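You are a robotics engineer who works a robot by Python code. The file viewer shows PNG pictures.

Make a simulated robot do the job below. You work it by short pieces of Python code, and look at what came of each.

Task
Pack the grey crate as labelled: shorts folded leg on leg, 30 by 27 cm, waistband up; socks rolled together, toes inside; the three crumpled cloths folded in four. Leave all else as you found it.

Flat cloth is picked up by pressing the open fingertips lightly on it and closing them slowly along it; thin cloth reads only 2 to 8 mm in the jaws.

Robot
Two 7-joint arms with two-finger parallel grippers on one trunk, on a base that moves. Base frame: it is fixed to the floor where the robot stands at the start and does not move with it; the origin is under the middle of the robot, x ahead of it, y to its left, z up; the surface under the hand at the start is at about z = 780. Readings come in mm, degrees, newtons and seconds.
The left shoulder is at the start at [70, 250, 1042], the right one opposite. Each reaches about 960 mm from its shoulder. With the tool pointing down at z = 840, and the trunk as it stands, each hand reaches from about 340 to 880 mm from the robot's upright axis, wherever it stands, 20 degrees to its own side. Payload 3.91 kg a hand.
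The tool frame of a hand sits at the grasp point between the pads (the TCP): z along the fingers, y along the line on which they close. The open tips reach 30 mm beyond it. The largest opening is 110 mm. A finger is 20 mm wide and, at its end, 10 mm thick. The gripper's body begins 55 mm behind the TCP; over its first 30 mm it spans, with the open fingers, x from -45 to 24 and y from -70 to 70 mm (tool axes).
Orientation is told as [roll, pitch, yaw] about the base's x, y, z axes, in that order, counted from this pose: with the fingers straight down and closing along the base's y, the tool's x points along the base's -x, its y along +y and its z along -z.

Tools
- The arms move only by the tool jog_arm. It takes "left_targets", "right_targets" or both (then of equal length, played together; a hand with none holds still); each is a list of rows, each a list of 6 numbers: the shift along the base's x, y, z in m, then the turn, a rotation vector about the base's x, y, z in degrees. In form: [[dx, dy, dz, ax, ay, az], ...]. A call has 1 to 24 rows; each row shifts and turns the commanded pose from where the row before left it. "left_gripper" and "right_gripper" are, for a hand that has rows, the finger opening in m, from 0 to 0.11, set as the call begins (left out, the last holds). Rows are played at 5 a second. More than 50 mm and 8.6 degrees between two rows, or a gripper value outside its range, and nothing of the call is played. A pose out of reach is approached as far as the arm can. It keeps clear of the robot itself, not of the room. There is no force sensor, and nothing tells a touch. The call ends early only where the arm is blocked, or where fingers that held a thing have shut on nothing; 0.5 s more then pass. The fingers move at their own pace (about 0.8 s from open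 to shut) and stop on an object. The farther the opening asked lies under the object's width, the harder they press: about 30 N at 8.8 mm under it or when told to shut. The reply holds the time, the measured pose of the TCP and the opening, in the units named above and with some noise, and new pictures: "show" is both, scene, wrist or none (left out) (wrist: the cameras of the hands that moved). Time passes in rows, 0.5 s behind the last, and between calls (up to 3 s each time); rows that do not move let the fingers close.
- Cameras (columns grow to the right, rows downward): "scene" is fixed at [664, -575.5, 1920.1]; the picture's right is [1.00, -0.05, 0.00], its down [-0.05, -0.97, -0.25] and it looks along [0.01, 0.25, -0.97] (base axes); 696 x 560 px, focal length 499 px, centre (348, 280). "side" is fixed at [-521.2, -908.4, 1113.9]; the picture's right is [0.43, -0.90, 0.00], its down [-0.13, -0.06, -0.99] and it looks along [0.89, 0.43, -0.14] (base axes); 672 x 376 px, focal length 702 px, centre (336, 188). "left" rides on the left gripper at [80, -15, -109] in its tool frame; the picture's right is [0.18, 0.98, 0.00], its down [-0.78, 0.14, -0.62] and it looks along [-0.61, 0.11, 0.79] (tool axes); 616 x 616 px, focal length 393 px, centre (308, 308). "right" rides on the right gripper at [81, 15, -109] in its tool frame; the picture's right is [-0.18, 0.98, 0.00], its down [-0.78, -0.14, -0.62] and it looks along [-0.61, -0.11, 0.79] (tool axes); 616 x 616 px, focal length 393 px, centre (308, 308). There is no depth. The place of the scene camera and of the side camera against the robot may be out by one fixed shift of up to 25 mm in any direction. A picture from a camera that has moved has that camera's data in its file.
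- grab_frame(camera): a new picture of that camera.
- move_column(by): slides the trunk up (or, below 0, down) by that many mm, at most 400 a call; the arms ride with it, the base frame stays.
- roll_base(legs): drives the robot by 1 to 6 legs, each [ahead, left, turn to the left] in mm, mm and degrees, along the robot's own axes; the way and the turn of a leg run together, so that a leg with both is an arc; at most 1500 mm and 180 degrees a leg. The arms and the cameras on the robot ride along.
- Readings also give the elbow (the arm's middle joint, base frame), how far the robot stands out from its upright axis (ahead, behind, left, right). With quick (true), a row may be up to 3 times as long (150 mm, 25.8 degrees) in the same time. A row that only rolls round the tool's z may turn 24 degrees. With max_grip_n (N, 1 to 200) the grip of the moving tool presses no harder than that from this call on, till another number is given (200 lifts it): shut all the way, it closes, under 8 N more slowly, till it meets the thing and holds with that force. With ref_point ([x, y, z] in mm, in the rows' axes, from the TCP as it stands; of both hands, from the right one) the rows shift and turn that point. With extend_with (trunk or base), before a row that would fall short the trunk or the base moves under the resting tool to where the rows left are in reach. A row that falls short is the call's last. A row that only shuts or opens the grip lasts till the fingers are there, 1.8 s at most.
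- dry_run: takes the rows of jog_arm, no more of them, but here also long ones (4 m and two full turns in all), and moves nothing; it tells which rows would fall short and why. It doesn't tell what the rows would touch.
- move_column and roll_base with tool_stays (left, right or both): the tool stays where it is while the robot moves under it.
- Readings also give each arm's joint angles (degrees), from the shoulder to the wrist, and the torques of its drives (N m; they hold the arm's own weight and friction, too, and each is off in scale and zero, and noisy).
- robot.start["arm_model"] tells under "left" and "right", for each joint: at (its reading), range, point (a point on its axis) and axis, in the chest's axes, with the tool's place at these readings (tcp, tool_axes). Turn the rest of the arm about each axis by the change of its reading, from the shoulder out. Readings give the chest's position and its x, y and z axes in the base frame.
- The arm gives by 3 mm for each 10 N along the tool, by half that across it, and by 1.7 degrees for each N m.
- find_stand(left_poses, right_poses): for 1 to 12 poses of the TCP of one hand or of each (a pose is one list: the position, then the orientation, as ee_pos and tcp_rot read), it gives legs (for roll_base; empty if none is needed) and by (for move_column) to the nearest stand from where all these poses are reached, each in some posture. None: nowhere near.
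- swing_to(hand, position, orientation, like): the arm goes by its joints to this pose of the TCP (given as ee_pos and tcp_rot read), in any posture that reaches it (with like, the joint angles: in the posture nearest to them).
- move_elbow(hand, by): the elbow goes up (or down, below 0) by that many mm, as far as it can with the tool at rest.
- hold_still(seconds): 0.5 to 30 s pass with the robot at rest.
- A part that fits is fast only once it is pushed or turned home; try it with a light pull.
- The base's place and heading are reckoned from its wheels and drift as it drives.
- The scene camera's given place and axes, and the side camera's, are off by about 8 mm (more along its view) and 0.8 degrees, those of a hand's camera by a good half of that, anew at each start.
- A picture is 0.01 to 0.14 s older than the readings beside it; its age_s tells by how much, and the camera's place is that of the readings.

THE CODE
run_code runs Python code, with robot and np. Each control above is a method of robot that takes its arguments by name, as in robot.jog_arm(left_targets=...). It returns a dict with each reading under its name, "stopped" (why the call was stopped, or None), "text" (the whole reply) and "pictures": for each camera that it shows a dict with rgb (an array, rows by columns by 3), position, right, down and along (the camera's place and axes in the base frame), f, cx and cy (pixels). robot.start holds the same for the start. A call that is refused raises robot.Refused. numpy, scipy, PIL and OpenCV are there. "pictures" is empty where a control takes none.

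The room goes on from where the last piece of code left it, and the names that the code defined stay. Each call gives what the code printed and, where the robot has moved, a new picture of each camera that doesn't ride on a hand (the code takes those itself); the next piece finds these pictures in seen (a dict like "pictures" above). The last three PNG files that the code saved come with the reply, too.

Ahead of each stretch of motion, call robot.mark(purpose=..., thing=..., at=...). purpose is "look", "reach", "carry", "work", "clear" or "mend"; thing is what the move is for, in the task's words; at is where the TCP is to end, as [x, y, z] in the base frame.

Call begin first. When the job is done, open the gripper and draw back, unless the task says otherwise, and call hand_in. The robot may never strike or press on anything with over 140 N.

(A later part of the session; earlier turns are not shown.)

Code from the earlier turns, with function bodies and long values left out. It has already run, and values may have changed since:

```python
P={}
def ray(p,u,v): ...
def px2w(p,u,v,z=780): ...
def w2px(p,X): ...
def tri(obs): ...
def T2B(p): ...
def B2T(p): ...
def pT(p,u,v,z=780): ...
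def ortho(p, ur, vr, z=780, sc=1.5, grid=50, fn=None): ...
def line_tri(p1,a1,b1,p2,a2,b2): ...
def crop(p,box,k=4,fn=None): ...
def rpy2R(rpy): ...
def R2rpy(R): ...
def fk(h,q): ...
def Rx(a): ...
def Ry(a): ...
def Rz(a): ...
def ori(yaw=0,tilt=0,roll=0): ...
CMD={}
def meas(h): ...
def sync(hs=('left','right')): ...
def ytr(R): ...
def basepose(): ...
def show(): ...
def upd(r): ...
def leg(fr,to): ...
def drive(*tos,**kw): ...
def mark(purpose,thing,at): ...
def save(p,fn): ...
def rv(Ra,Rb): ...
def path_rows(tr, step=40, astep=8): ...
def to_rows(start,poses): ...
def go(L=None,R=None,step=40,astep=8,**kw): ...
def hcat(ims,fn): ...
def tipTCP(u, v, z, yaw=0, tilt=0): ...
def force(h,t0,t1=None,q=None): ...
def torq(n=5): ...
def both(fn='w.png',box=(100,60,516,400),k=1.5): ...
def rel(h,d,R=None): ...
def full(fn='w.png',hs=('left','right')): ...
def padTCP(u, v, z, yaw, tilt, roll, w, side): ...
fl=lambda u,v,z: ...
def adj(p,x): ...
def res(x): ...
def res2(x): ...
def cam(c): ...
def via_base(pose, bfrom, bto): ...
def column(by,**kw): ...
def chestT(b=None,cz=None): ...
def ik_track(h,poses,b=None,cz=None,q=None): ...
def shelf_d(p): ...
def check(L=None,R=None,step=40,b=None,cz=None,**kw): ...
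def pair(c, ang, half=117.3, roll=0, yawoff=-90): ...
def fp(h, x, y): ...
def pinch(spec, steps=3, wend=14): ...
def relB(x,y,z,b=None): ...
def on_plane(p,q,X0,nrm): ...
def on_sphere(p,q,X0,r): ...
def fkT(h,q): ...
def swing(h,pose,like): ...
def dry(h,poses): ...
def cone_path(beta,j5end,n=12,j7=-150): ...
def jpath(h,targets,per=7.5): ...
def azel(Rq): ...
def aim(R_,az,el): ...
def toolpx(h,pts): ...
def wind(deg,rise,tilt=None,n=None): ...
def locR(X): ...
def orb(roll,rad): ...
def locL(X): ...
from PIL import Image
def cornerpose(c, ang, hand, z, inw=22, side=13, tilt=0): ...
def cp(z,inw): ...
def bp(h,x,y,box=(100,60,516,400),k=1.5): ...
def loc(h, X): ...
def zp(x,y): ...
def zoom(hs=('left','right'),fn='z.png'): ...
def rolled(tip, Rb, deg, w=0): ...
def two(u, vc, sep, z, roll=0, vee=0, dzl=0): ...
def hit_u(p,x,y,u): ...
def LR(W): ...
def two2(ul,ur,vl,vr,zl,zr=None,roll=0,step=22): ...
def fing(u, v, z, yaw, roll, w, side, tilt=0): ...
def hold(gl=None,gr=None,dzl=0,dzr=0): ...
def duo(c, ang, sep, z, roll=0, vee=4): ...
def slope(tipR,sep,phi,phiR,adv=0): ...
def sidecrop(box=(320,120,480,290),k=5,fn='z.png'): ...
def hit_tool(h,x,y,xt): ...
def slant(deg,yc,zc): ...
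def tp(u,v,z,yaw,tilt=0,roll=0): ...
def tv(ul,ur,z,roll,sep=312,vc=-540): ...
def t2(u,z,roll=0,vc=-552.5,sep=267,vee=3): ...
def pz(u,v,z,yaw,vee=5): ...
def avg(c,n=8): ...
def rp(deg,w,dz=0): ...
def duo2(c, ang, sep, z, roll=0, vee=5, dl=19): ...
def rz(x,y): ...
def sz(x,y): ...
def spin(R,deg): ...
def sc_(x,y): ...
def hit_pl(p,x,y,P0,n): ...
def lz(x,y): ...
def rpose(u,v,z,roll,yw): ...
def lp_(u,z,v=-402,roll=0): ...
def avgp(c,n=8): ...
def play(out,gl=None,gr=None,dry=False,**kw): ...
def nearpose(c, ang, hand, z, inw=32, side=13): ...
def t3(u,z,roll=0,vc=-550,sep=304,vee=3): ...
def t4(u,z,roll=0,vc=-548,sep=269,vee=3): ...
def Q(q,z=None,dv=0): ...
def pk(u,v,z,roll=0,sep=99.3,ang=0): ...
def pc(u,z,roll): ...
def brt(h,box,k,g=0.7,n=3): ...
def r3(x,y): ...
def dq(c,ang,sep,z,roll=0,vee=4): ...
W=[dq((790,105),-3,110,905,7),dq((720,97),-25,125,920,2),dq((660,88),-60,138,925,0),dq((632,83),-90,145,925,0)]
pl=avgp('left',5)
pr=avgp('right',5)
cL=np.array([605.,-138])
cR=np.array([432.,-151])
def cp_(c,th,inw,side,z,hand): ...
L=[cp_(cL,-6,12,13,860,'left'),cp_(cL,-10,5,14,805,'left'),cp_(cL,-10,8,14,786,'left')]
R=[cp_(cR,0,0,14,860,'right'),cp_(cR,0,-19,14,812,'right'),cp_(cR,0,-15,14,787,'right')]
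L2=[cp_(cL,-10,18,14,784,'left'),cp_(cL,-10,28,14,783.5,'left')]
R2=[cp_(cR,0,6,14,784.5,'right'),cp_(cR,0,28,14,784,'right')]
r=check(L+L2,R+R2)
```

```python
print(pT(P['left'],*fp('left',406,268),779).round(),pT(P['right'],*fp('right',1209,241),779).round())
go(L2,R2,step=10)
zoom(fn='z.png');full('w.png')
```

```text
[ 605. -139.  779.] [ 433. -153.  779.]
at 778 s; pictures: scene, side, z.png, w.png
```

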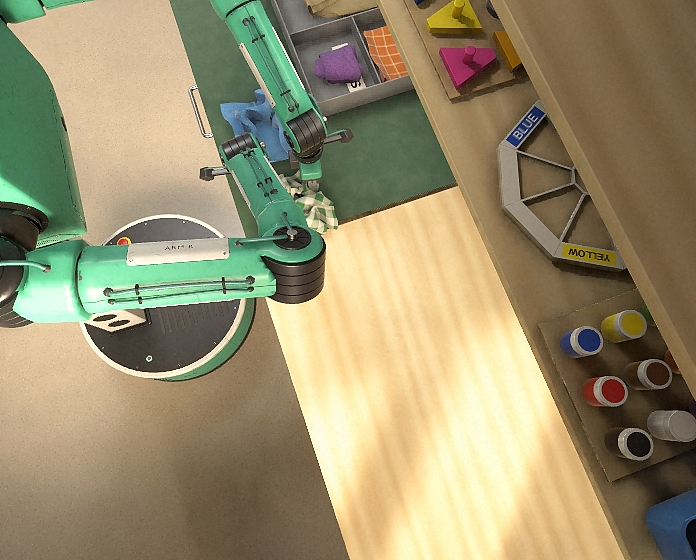

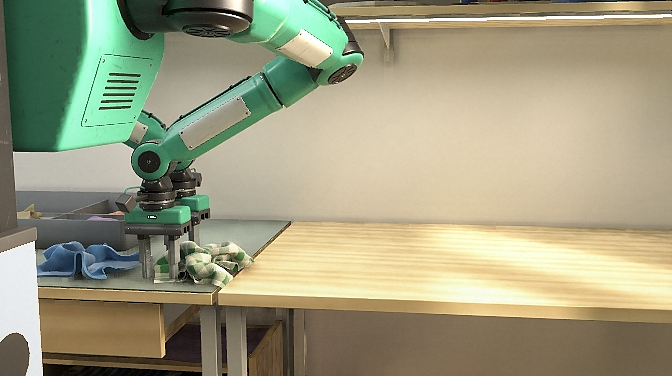

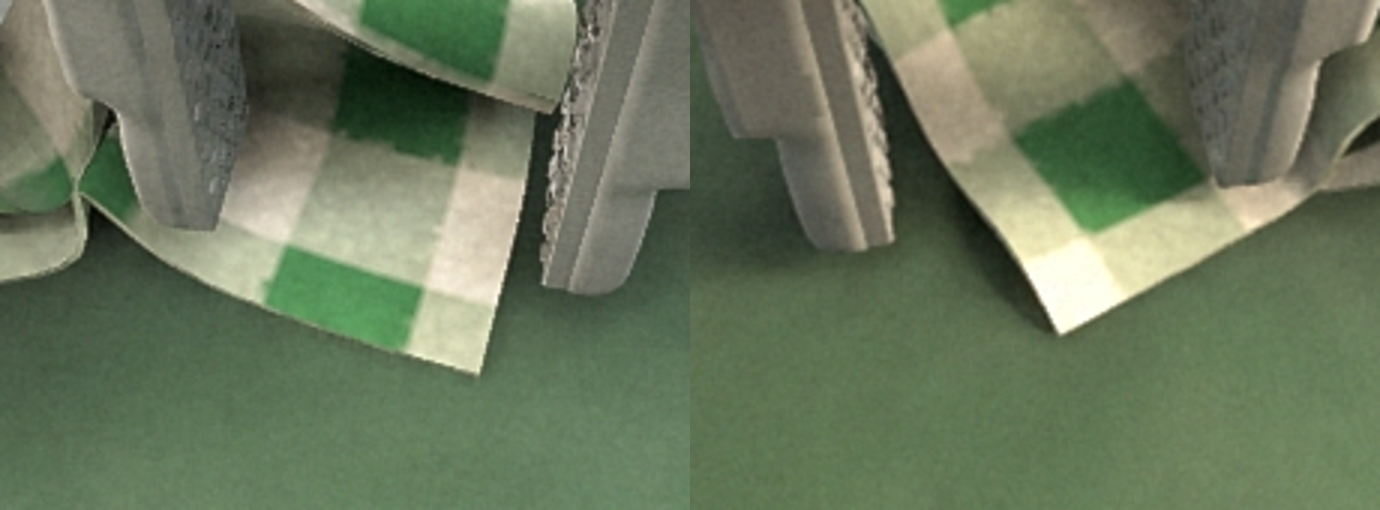

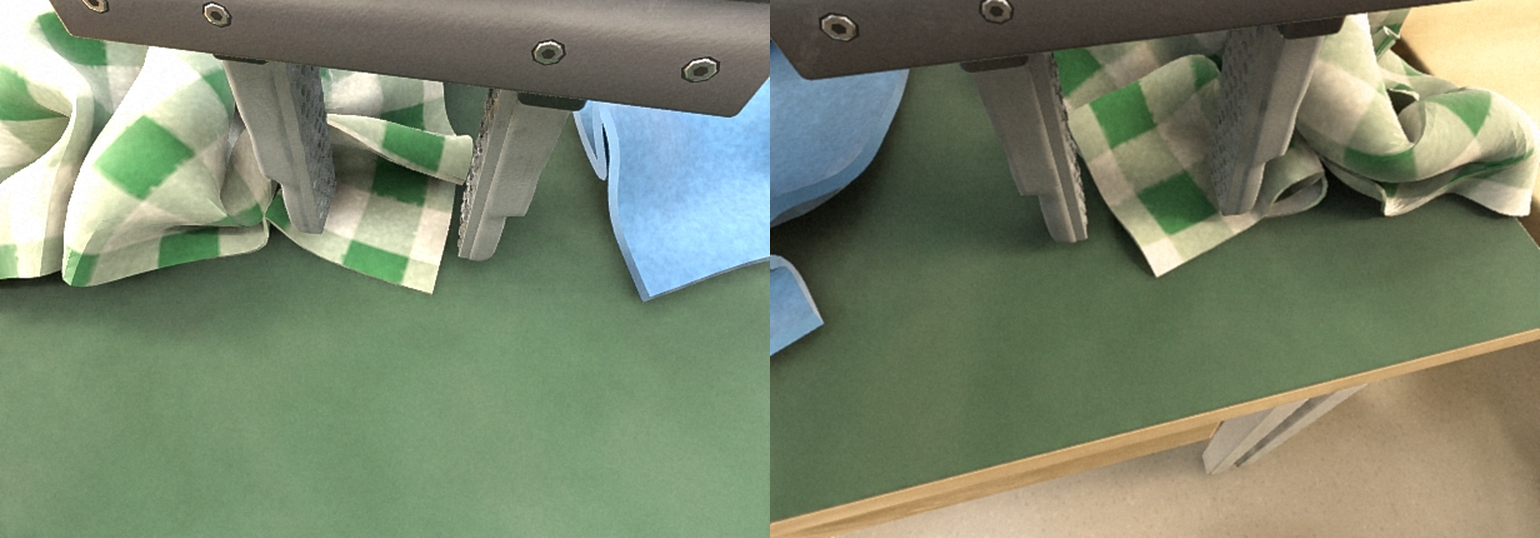

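```python
pl=avgp('left',4);pr=avgp('right',4)
hcat([ortho(pl,(530,640),(-250,-120),781,6,10),ortho(pr,(400,510),(-260,-130),782,6,10)],'o.png')
for z in(779,785,790):print(z,pT(P['left'],*fp('left',433,293),z).round(),pT(P['right'],*fp('right',1157,277),z).round())
sidecrop((135,235,245,300),9,'z.png')
show()
```

```text
779 [ 610. -151.  779.] [ 423. -176.  779.]
785 [ 613. -151.  785.] [ 420. -176.  785.]
790 [ 615. -152.  790.] [ 418. -175.  790.]
t 778.3 base [  21.9 -167.     0.1] chest z 1261.2 stopped None
left [ 586.5 -163.2  813.2] [170.2   0.1   0. ] w 42.4 err [ 0.1 -0.1 -0.3] elb [ 482.  139. 1196.] q [82, 11, -118, 82, 85, -59, -114]
right [ 446.6 -178.8  814. ] [ 0.2 -0.  -0.1] w 41.8 err [0.6 0.2 0. ] elb [ 478. -493. 1198.] q [82, 13, -123, 106, 71, -60, 100]
at 778 s; pictures: o.png, z.png
```

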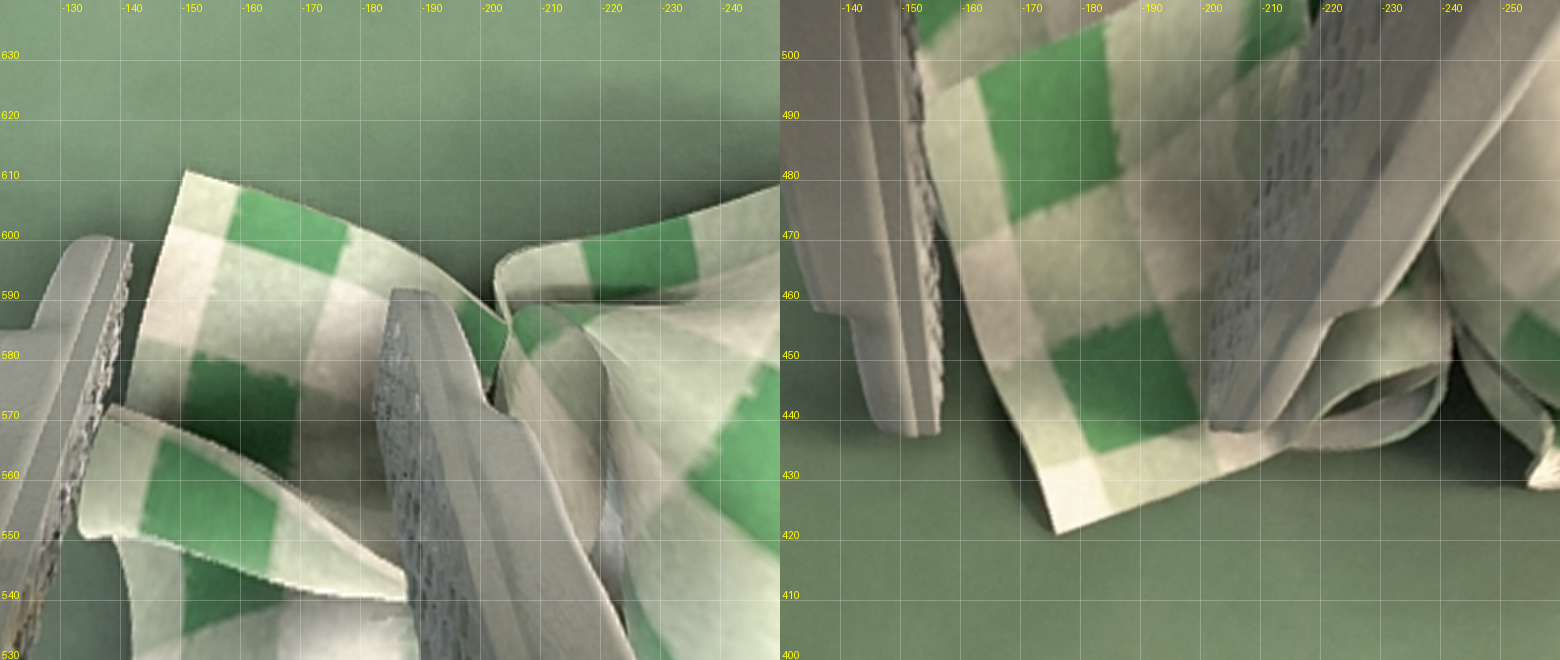

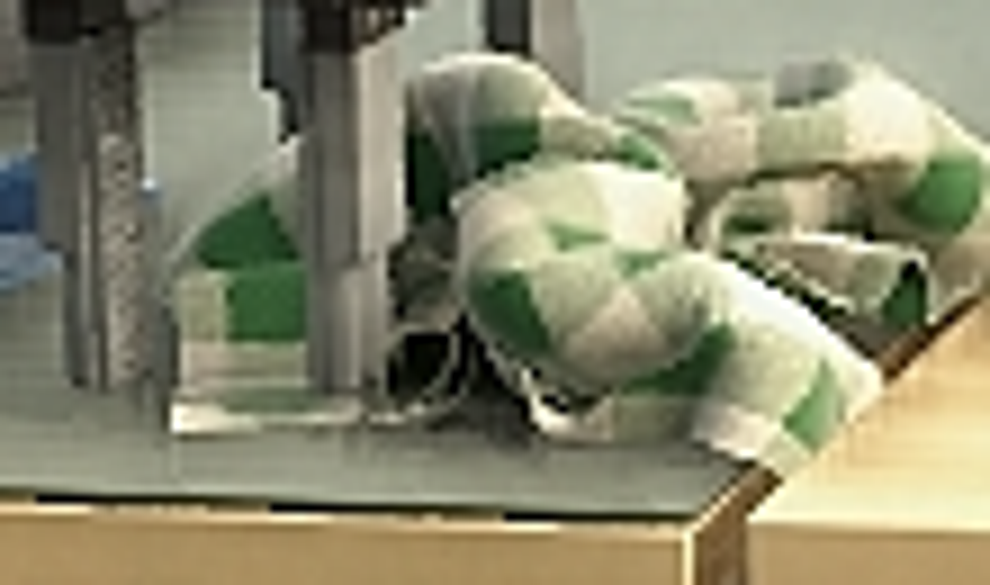

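```python
cL=np.array([611.,-151]);cR=np.array([422.,-176])
def cpr(c,th,inw,side,z,hand,deg,w):
    p,Rb=cp_(c,th,inw,side,z,hand);tip=p+Rb[:,2]*30
    return rolled(tip,Rb,deg,w)
L=[cpr(cL,-15,23,18,784,'left',-4,31),cpr(cL,-15,23.5,17,777.6,'left',-9,31)]
R=[cpr(cR,12,17,20,785.5,'right',3,24),cpr(cR,19,20,18,784,'right',8,24),cpr(cR,19,20,18,778.2,'right',9,24)]
L=[L[0],cpr(cL,-15,23.5,17,782.5,'left',-8,31),L[1]]
r=check(L,R);print(r['text'][:60])
go(L,R,step=8,gl=31,gr=24)
zoom(fn='z0.png')
```

```text
left n 5 ikerr 0 shelf: elb 270 wr 298 cam 346 | elb vmin 143 zmin 1178 cam zmin 917 end [ 475.  163. 1178.] | lim [89. 34. 29. 62. 75. 57. 45.] q [  79.   14. -115.   81.   89.  -54. -127.]
right n 5 ikerr 0 shelf: elb 258 wr 393 cam 505 | elb vmin -489 zmin 1203 cam zmin 917 end [ 488. -453. 1213.] | lim [85. 31. 20. 38. 92. 51. 78.] q [  84.    8. -127.  104.   72.  -64.   85.]
dry 5 every row is in reach
every row is in reach
at 780 s; pictures: scene, side, z0.png
```

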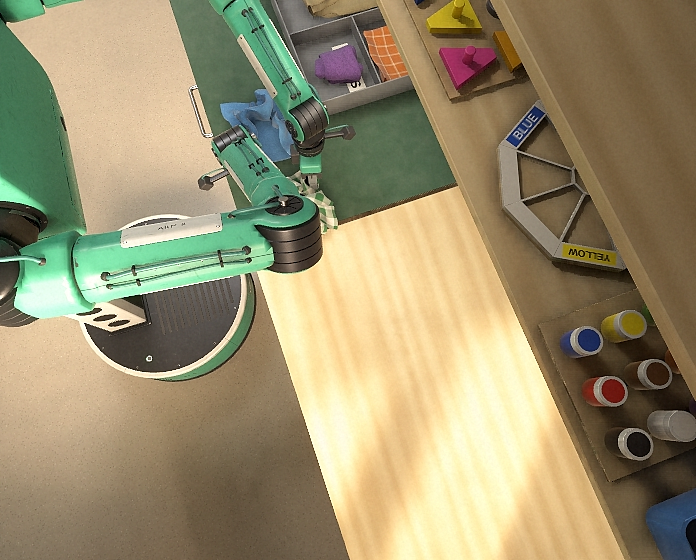

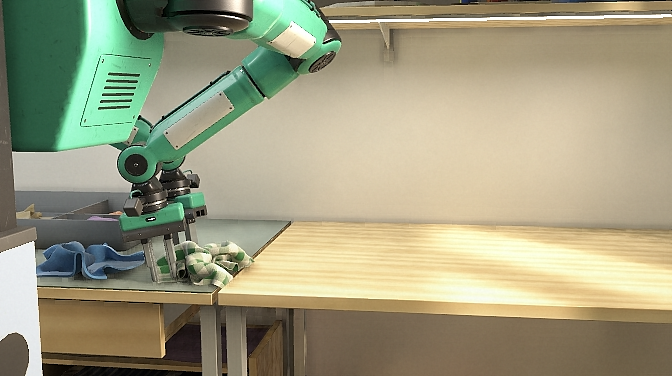

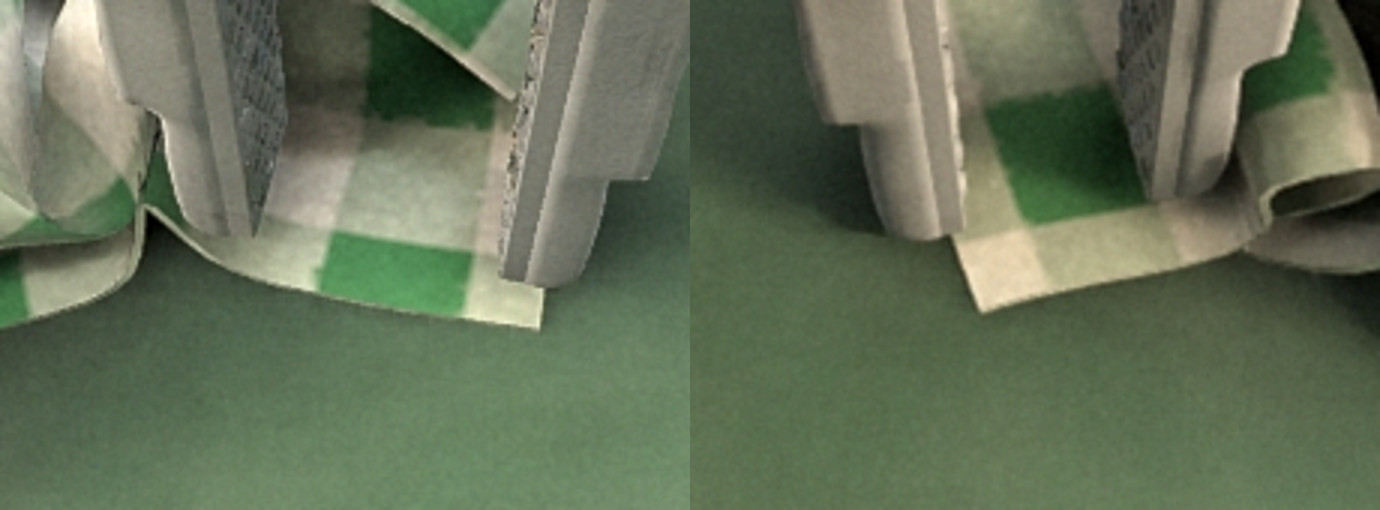

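```python
go(None,[cpr(cR,19,21,18,782,'right',9,24),cpr(cR,19,26,18,781.5,'right',9,24),cpr(cR,19,26.5,18,778.0,'right',9,24)],step=8)
zoom(fn='z0.png')
go([cpr(cL,-15,25,17,777.6,'left',-9,42)],[cpr(cR,19,27,18,778.0,'right',9,34)],gl=42,gr=34)
zoom(fn='z1.png')
```

```text
at 781 s; pictures: scene, side, z0.png, z1.png
```

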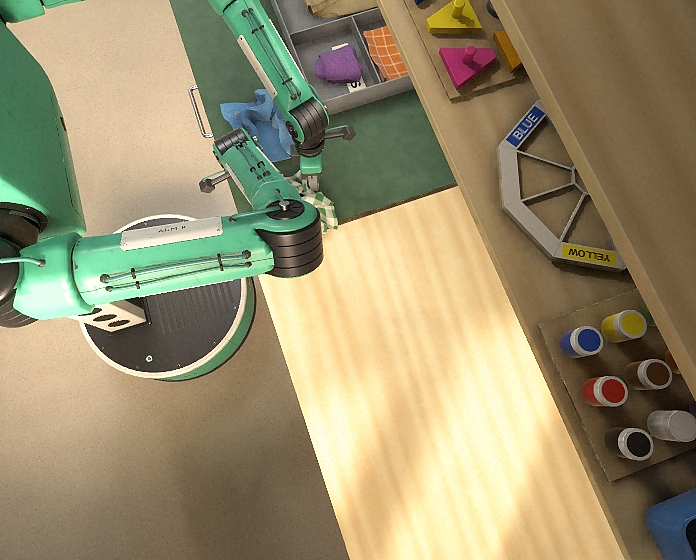

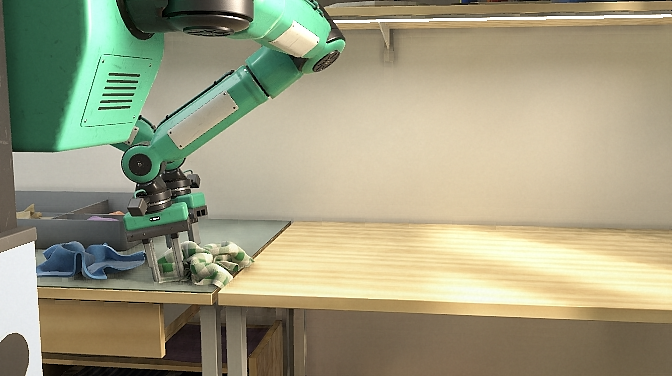

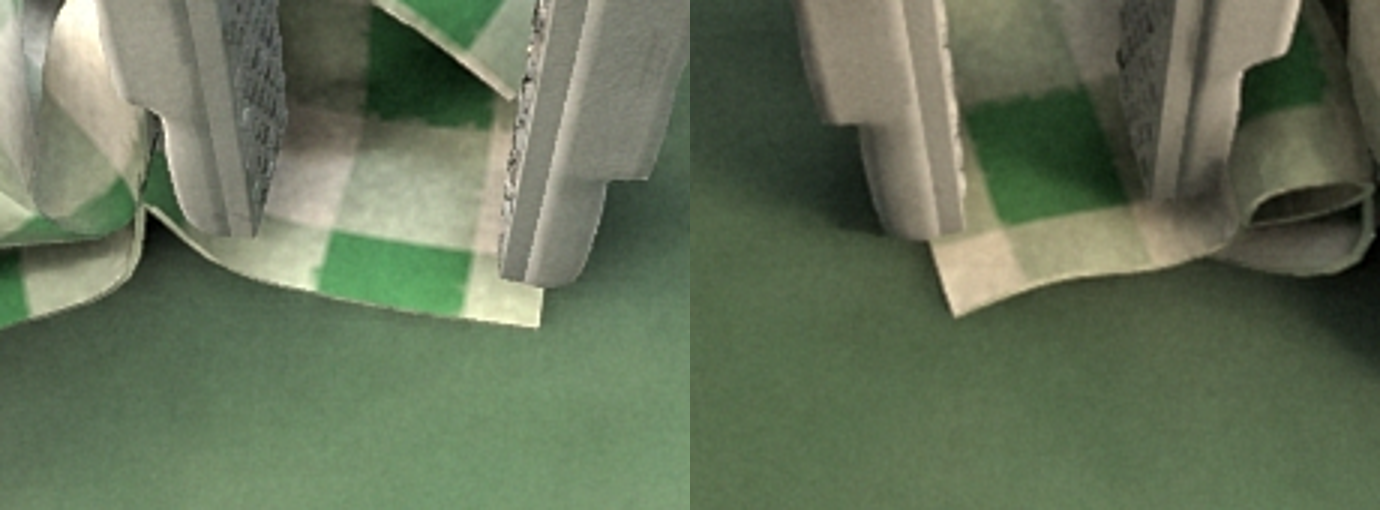

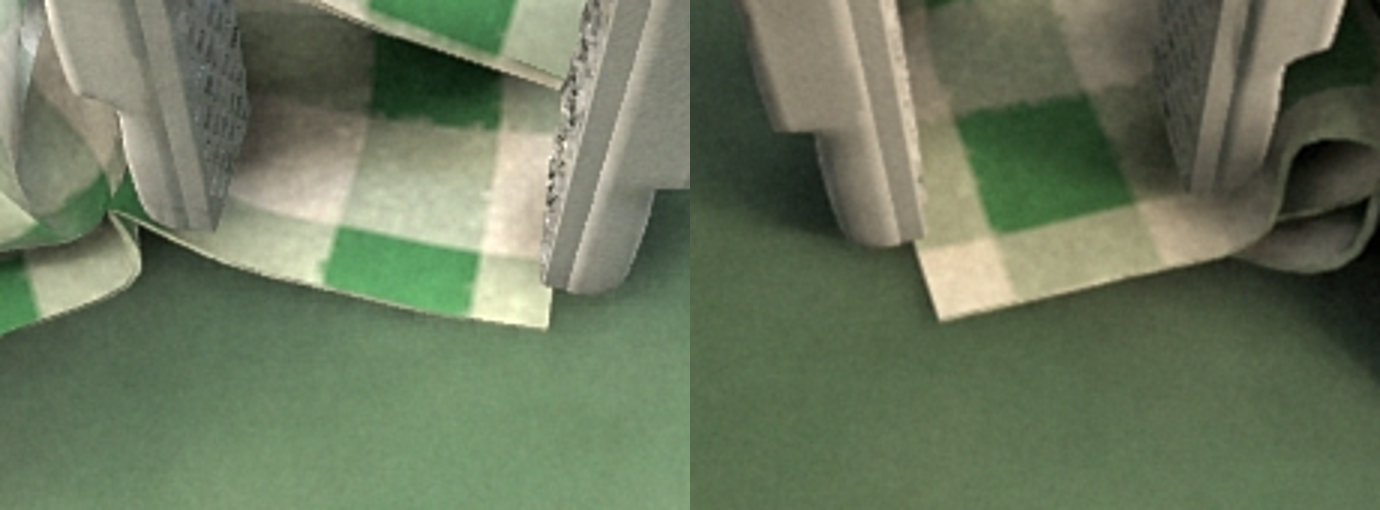

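```python
L=[cpr(cL,-15,25,17,782,'left',-7,42),cpr(cL,-15,31,17,782,'left',-4,42),cpr(cL,-15,31,17,777.0,'left',0,42)]
R=[cpr(cR,19,27,18,782.5,'right',7,34),cpr(cR,19,33,18,782.5,'right',4,34),cpr(cR,19,33,18,777.6,'right',0,34)]
go(L,R,step=8)
zoom(fn='z0.png');show()
```

```text
t 782.3 base [  21.9 -167.     0.1] chest z 1260.6 stopped None
left [ 586.7 -177.   809.5] [165.3  -0.4   0. ] w 42.2 err [ 0.2 -0.5  2.5] elb [ 483.  125. 1193.] q [82, 9, -119, 81, 85, -59, -119]
right [ 450.7 -200.8  811.2] [19.1  0.2 -0.2] w 33.8 err [0.9 0.5 3.6] elb [ 478. -505. 1212.] q [85, 15, -126, 107, 71, -57, 81]
at 782 s; pictures: scene, side, z0.png
```

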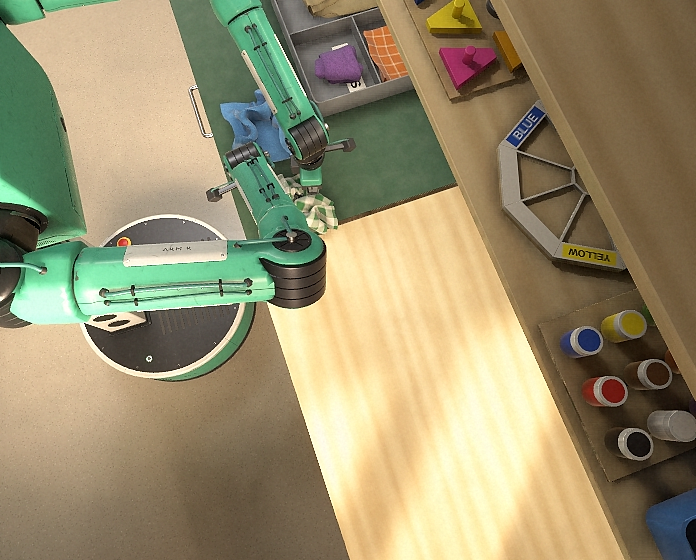

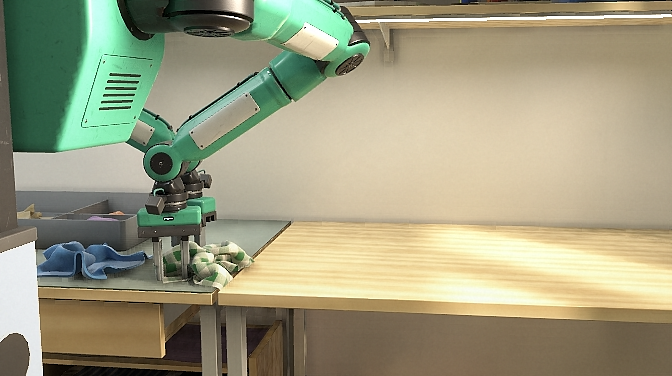

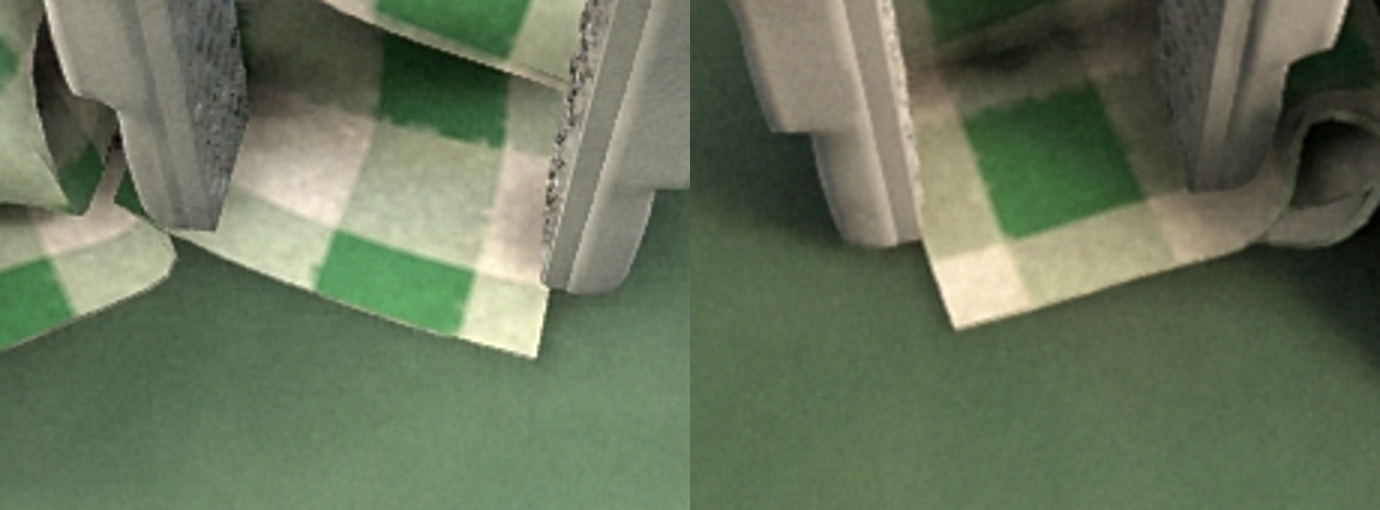

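```python
hold(30,24)
zoom(fn='z0.png');show()
```

```text
t 783.4 base [  21.8 -167.1    0.1] chest z 1260.5 stopped None
left [ 587.1 -178.5  809.2] [165.2   0.1   0.4] w 29.8 err [ 0.6 -1.9  2.2] elb [ 483.  125. 1191.] q [81, 9, -118, 80, 86, -59, -120]
right [ 450.7 -201.7  811. ] [18.9  0.2 -0.3] w 23.8 err [ 1.  -0.3  3.4] elb [ 478. -505. 1212.] q [85, 15, -126, 107, 71, -57, 81]
at 783 s; pictures: scene, side, z0.png
```

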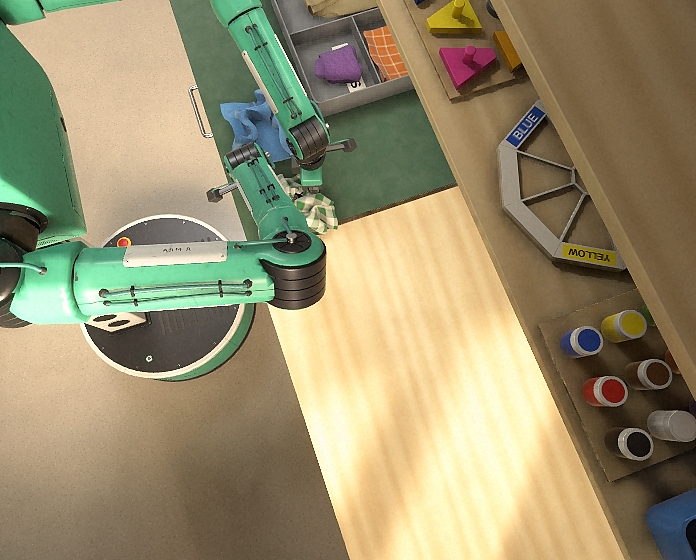

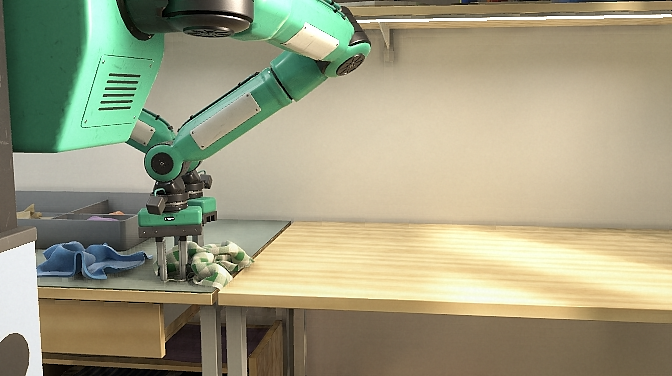

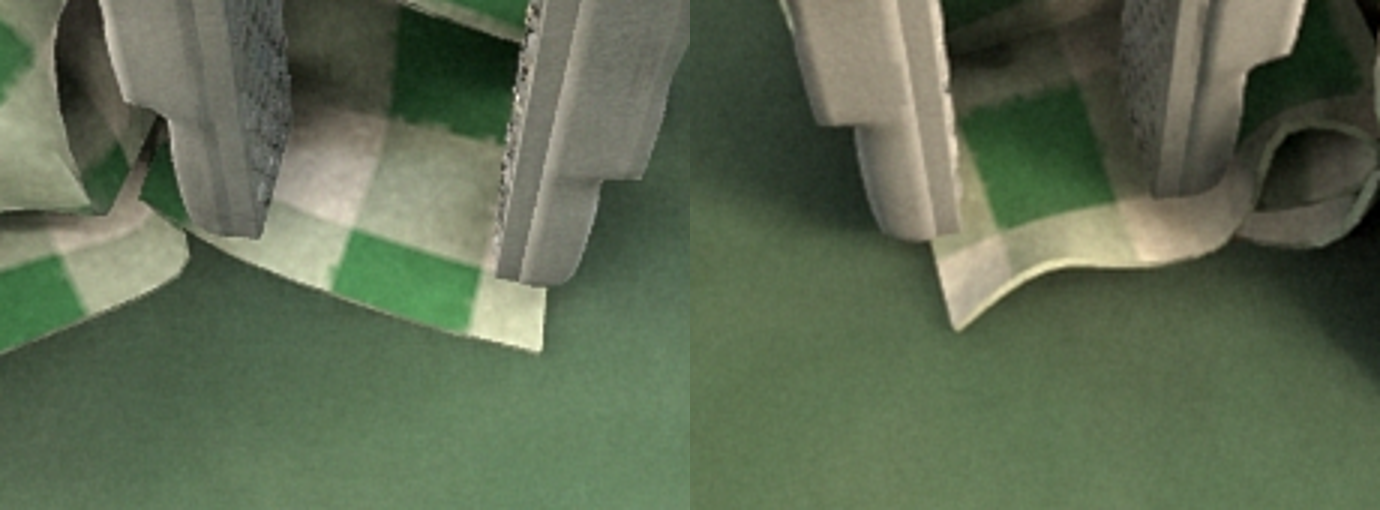

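```python
go([cpr(cL,-15,31,17,776.4,'left',-5,30)],None)
hold(20,14)
zoom(fn='z0.png');show()
```

```text
t 784.9 base [  21.9 -167.     0.1] chest z 1260.3 stopped None
left [ 588.2 -173.3  809.9] [165.2  -0.    4.5] w 20.0 err [1.  0.7 2.3] elb [ 479.  143. 1186.] q [80, 11, -117, 81, 87, -56, -122]
right [ 450.8 -201.2  810.3] [19.   0.3  0. ] w 14.2 err [1.  0.2 2.7] elb [ 478. -505. 1211.] q [84, 15, -126, 107, 71, -57, 81]
at 785 s; pictures: scene, side, z0.png
```

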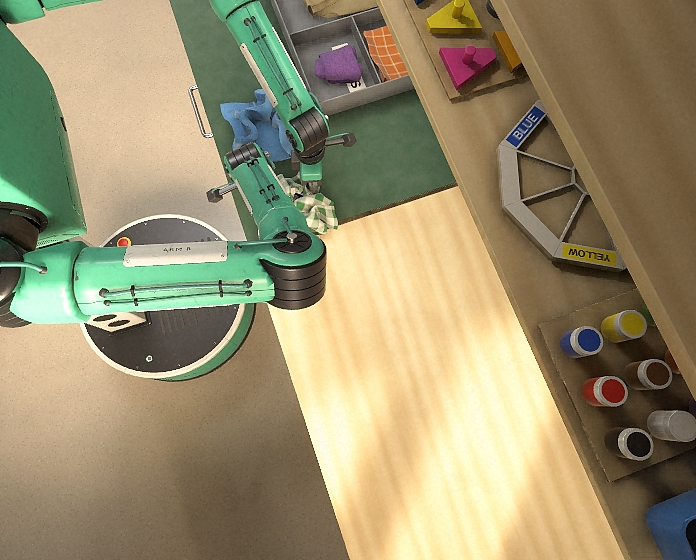

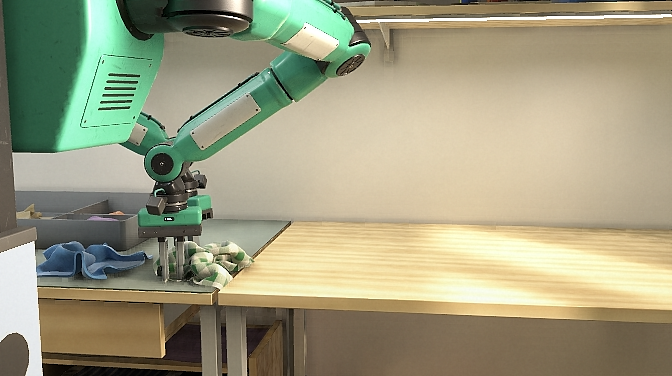

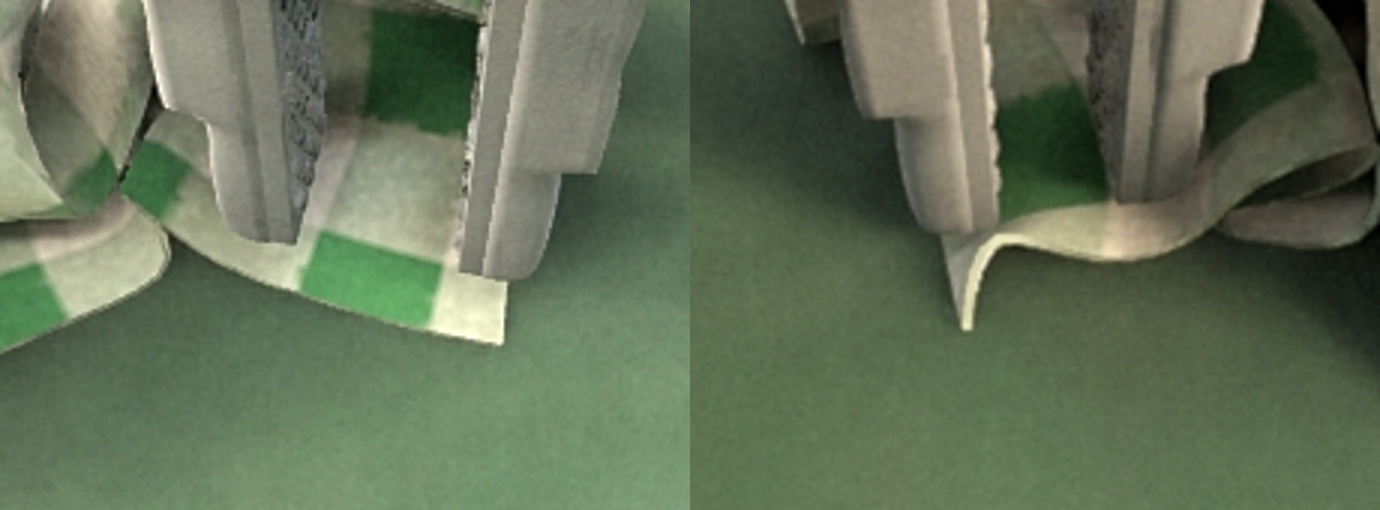

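```python
go([cpr(cL,-15,31,17,776.8,'left',-6,44)],[rel('right',(0,0,0))],gl=44,gr=0)
zoom(fn='z0.png');show()
```

```text
t 785.8 base [  21.8 -167.1    0.1] chest z 1260.6 stopped None
left [ 587.8 -174.7  810.6] [165.2   0.2   5.9] w 43.5 err [ 0.4 -1.2  1.7] elb [ 478.  147. 1184.] q [80, 12, -116, 81, 87, -56, -123]
right [ 450.9 -200.7  810.2] [19.1  0.1  0.1] w 0.0 err [1.2 0.7 2.6] elb [ 478. -505. 1213.] q [85, 15, -126, 107, 71, -56, 80]
at 786 s; pictures: scene, side, z0.png
```

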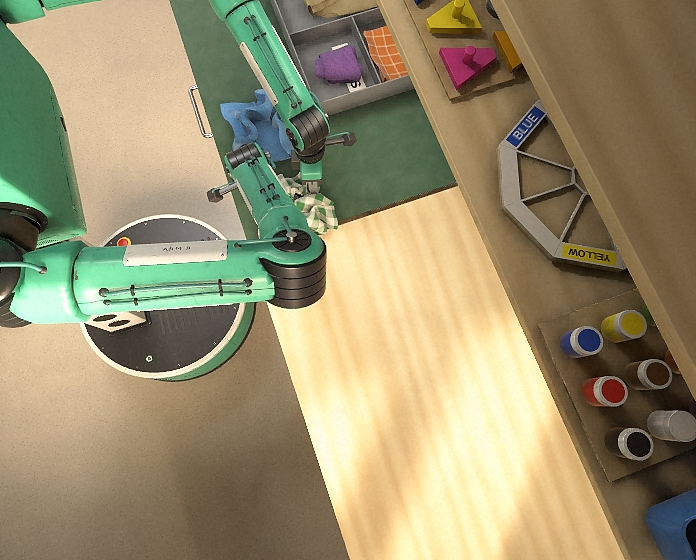

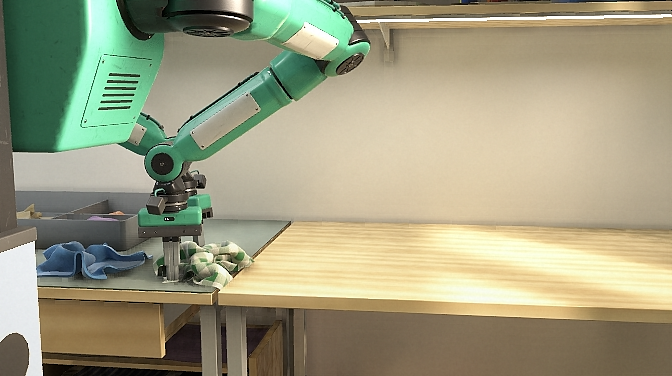

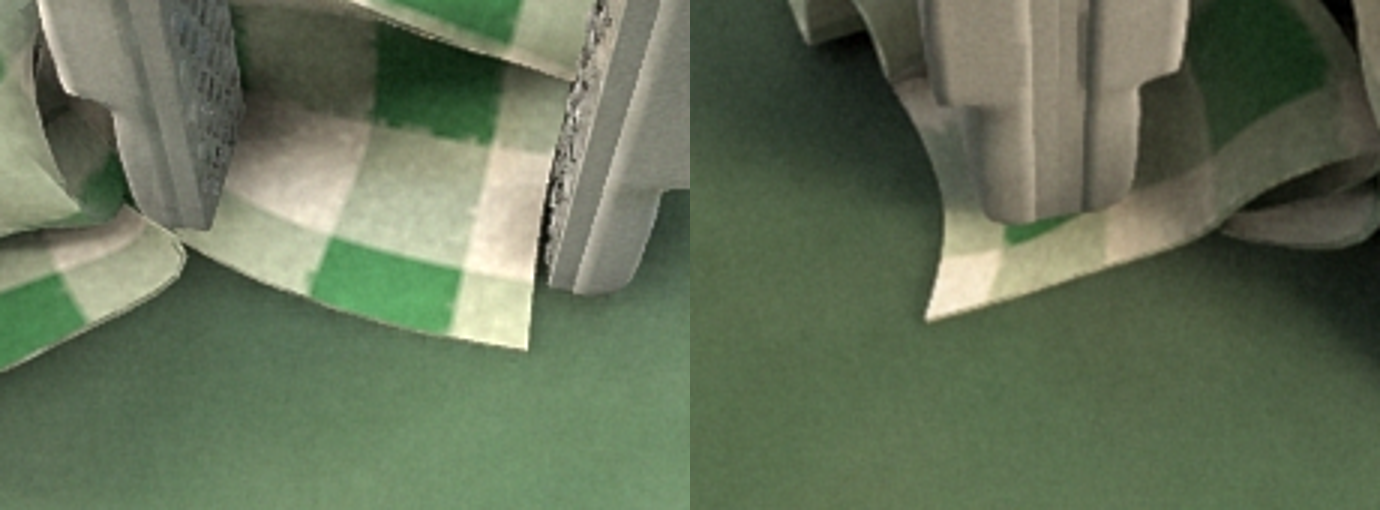

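```python
def zp(h,x,y):
    if h=='right':x-=690
    return 430-x/3-.5,320-y/3-.5
kl=pT(P['left'],*zp('left',528,349),780);kr=pT(P['right'],*zp('right',927,321),780);print(kl.round(),kr.round())
cL=kl[:2]
mark('mend','green checked cloth',[592,-150,808])
go([cpr(cL,-15,21,16,786,'left',-2,44)],None)
go([cpr(cL,-15,19,15,785,'left',0,12),cpr(cL,-15,19,15,777.0,'left',0,12)],None,gl=12,step=6)
zoom(fn='z0.png')
a=CMD['left'];b=CMD['right']
go([(a[0]+[3,30,0],Rz(5)@a[1])],[(b[0]+[-3,42,1.0],Rz(-10)@b[1])],step=7)
full('w.png');show()
```

```text
[ 612. -162.  780.] [ 424. -190.  780.]
t 789.3 base [  21.9 -167.     0.1] chest z 1259.9 stopped None
left [ 595.6 -148.7  808.8] [169.8  -0.1   0.2] w 11.8 err [ 0.1 -2.4  1.8] elb [ 481.  149. 1194.] q [82, 12, -119, 82, 85, -58, -117]
right [ 447.1 -160.9  810.3] [ 9.  -0.  -0.2] w 0.0 err [ 0.3 -1.6  1.7] elb [ 482. -470. 1200.] q [83, 10, -124, 104, 73, -59, 92]
at 789 s; pictures: scene, side, z0.png, w.png
```

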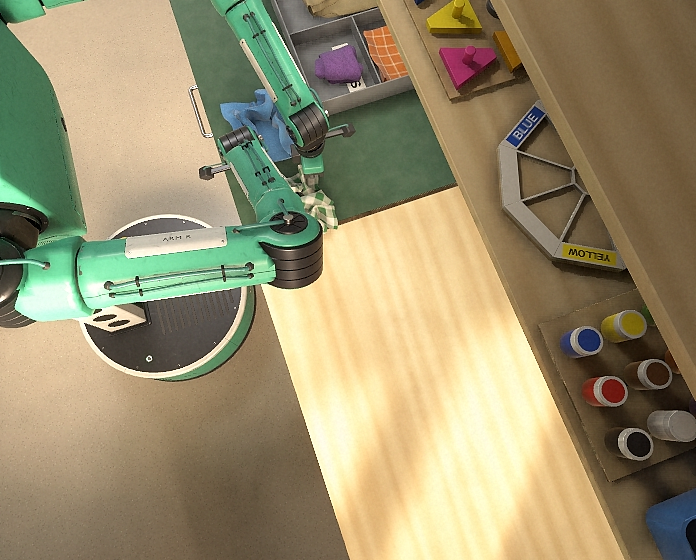

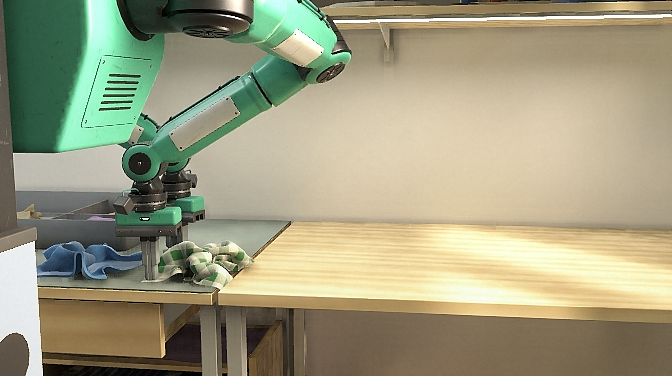

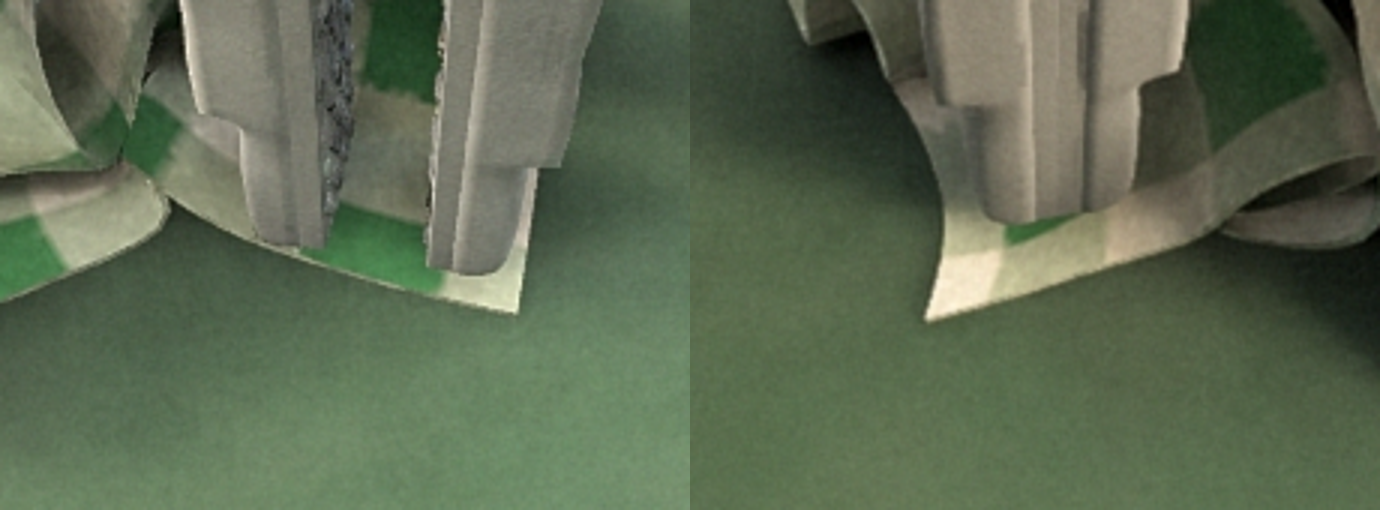

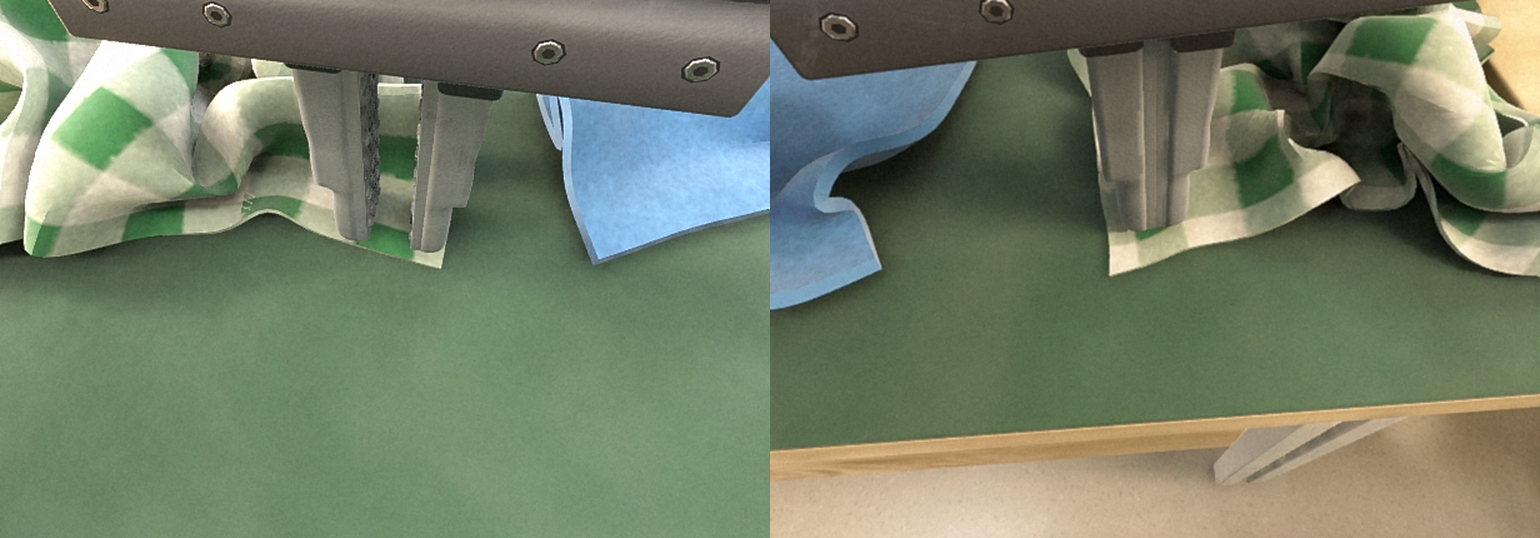

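```python
kl=pT(P['left'],*fp('left',442,268),780);kl2=pT(P['left'],*fp('left',335,238),780);kr=pT(P['right'],*fp('right',1110,275),780);kr2=pT(P['right'],*fp('right',1245,238),781)
print(kl.round(),kl2.round(),kr.round(),kr2.round())
cL=kl[:2];cR=kr[:2]
thL=np.degrees(np.arctan2((kl2-kl)[0],-(kl2-kl)[1]));thR=np.degrees(np.arctan2((kr2-kr)[0],-(kr2-kr)[1]));print(thL,thR)
mark('reach','green checked cloth',cp_(cL,-10,34,16,777,'left')[0])
go([rel('left',(0,0,16))],[rel('right',(0,0,16))])
go([cp_(cL,-10,28,16,803,'left'),cp_(cL,-10,35,16,800,'left')],[cp_(cR,8,28,16,803,'right'),cp_(cR,8,35,16,800,'right')],gl=46,gr=46)
full('w.png')
```

```text
[ 614. -134.  780.] [ 604. -167.  780.] [ 422. -148.  780.] [ 433. -190.  781.]
-17.12590705569916 14.765463672213171
at 792 s; pictures: scene, side, w.png
```

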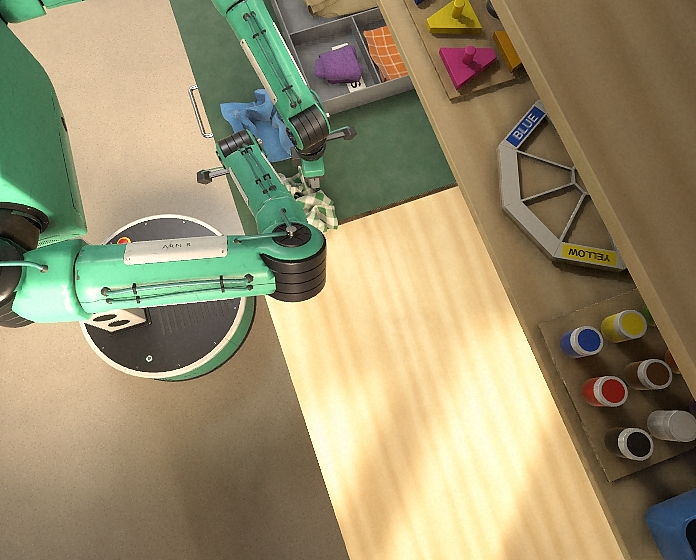

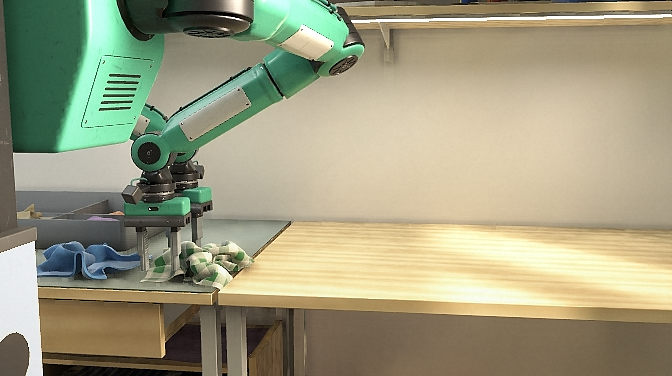

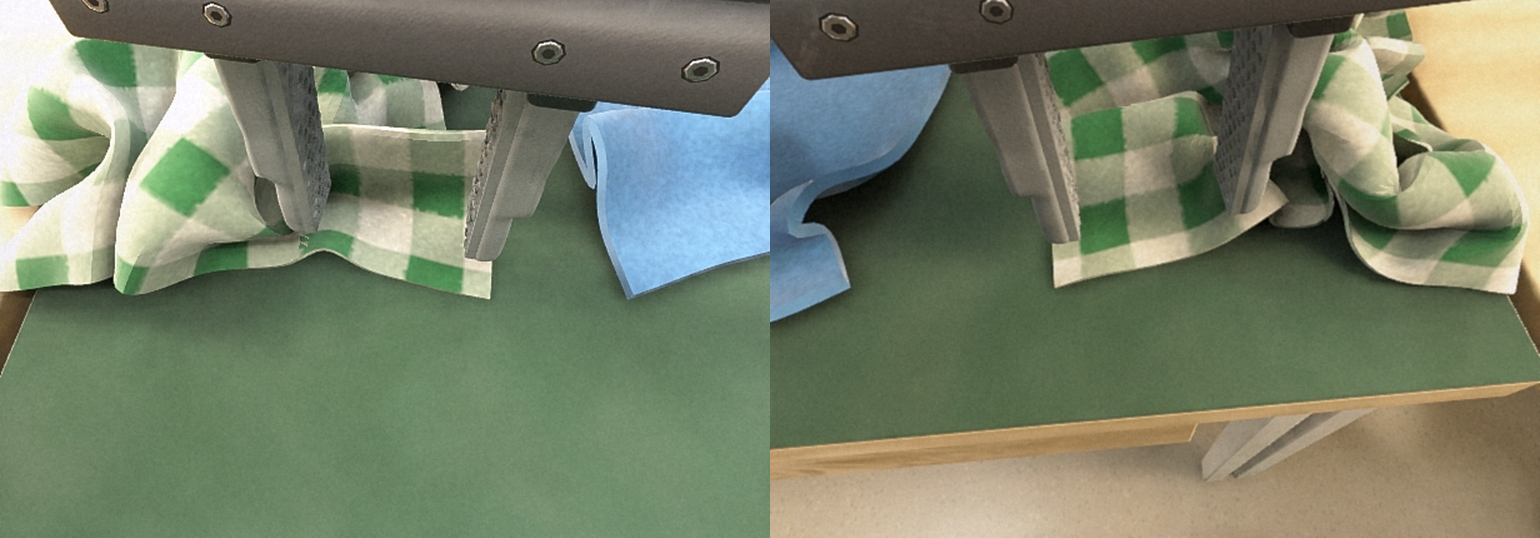

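```python
kl=pT(P['left'],*fp('left',491,298),780);kr=pT(P['right'],*fp('right',1055,288),780);print(kl.round(),kr.round())
cL=kl[:2];cR=kr[:2]
go([cp_(cL,-12,35,17,785,'left'),cp_(cL,-12,35,17,776.8,'left')],[cp_(cR,10,35,17,785,'right'),cp_(cR,10,35,17,777.6,'right')],step=12)
zoom(fn='z0.png');show()
hold(32,32)
zoom(fn='z1.png');show()
```

```text
[ 613. -134.  780.] [ 422. -147.  780.]
t 792.5 base [  21.9 -167.     0.1] chest z 1262.0 stopped None
left [ 588.5 -165.6  809. ] [168.   -0.1   0.1] w 46.1 err [-0.3 -1.2  2.2] elb [ 482.  134. 1193.] q [81, 10, -119, 81, 85, -59, -117]
right [ 445.4 -177.2  810.5] [10.1 -0.1 -0.1] w 45.1 err [0.4 1.4 2.9] elb [ 481. -485. 1204.] q [83, 12, -124, 105, 72, -58, 90]
t 794.0 base [  21.9 -167.     0.1] chest z 1261.6 stopped None
left [ 588.8 -165.   809. ] [167.9  -0.    0.4] w 32.5 err [ 0.  -0.7  2.2] elb [ 481.  136. 1192.] q [81, 10, -118, 81, 85, -59, -118]
right [ 445.6 -177.   810.3] [10.3 -0.1  0.1] w 30.6 err [0.5 1.7 2.7] elb [ 480. -486. 1203.] q [83, 12, -124, 105, 72, -58, 90]
at 794 s; pictures: scene, side, z0.png, z1.png
```

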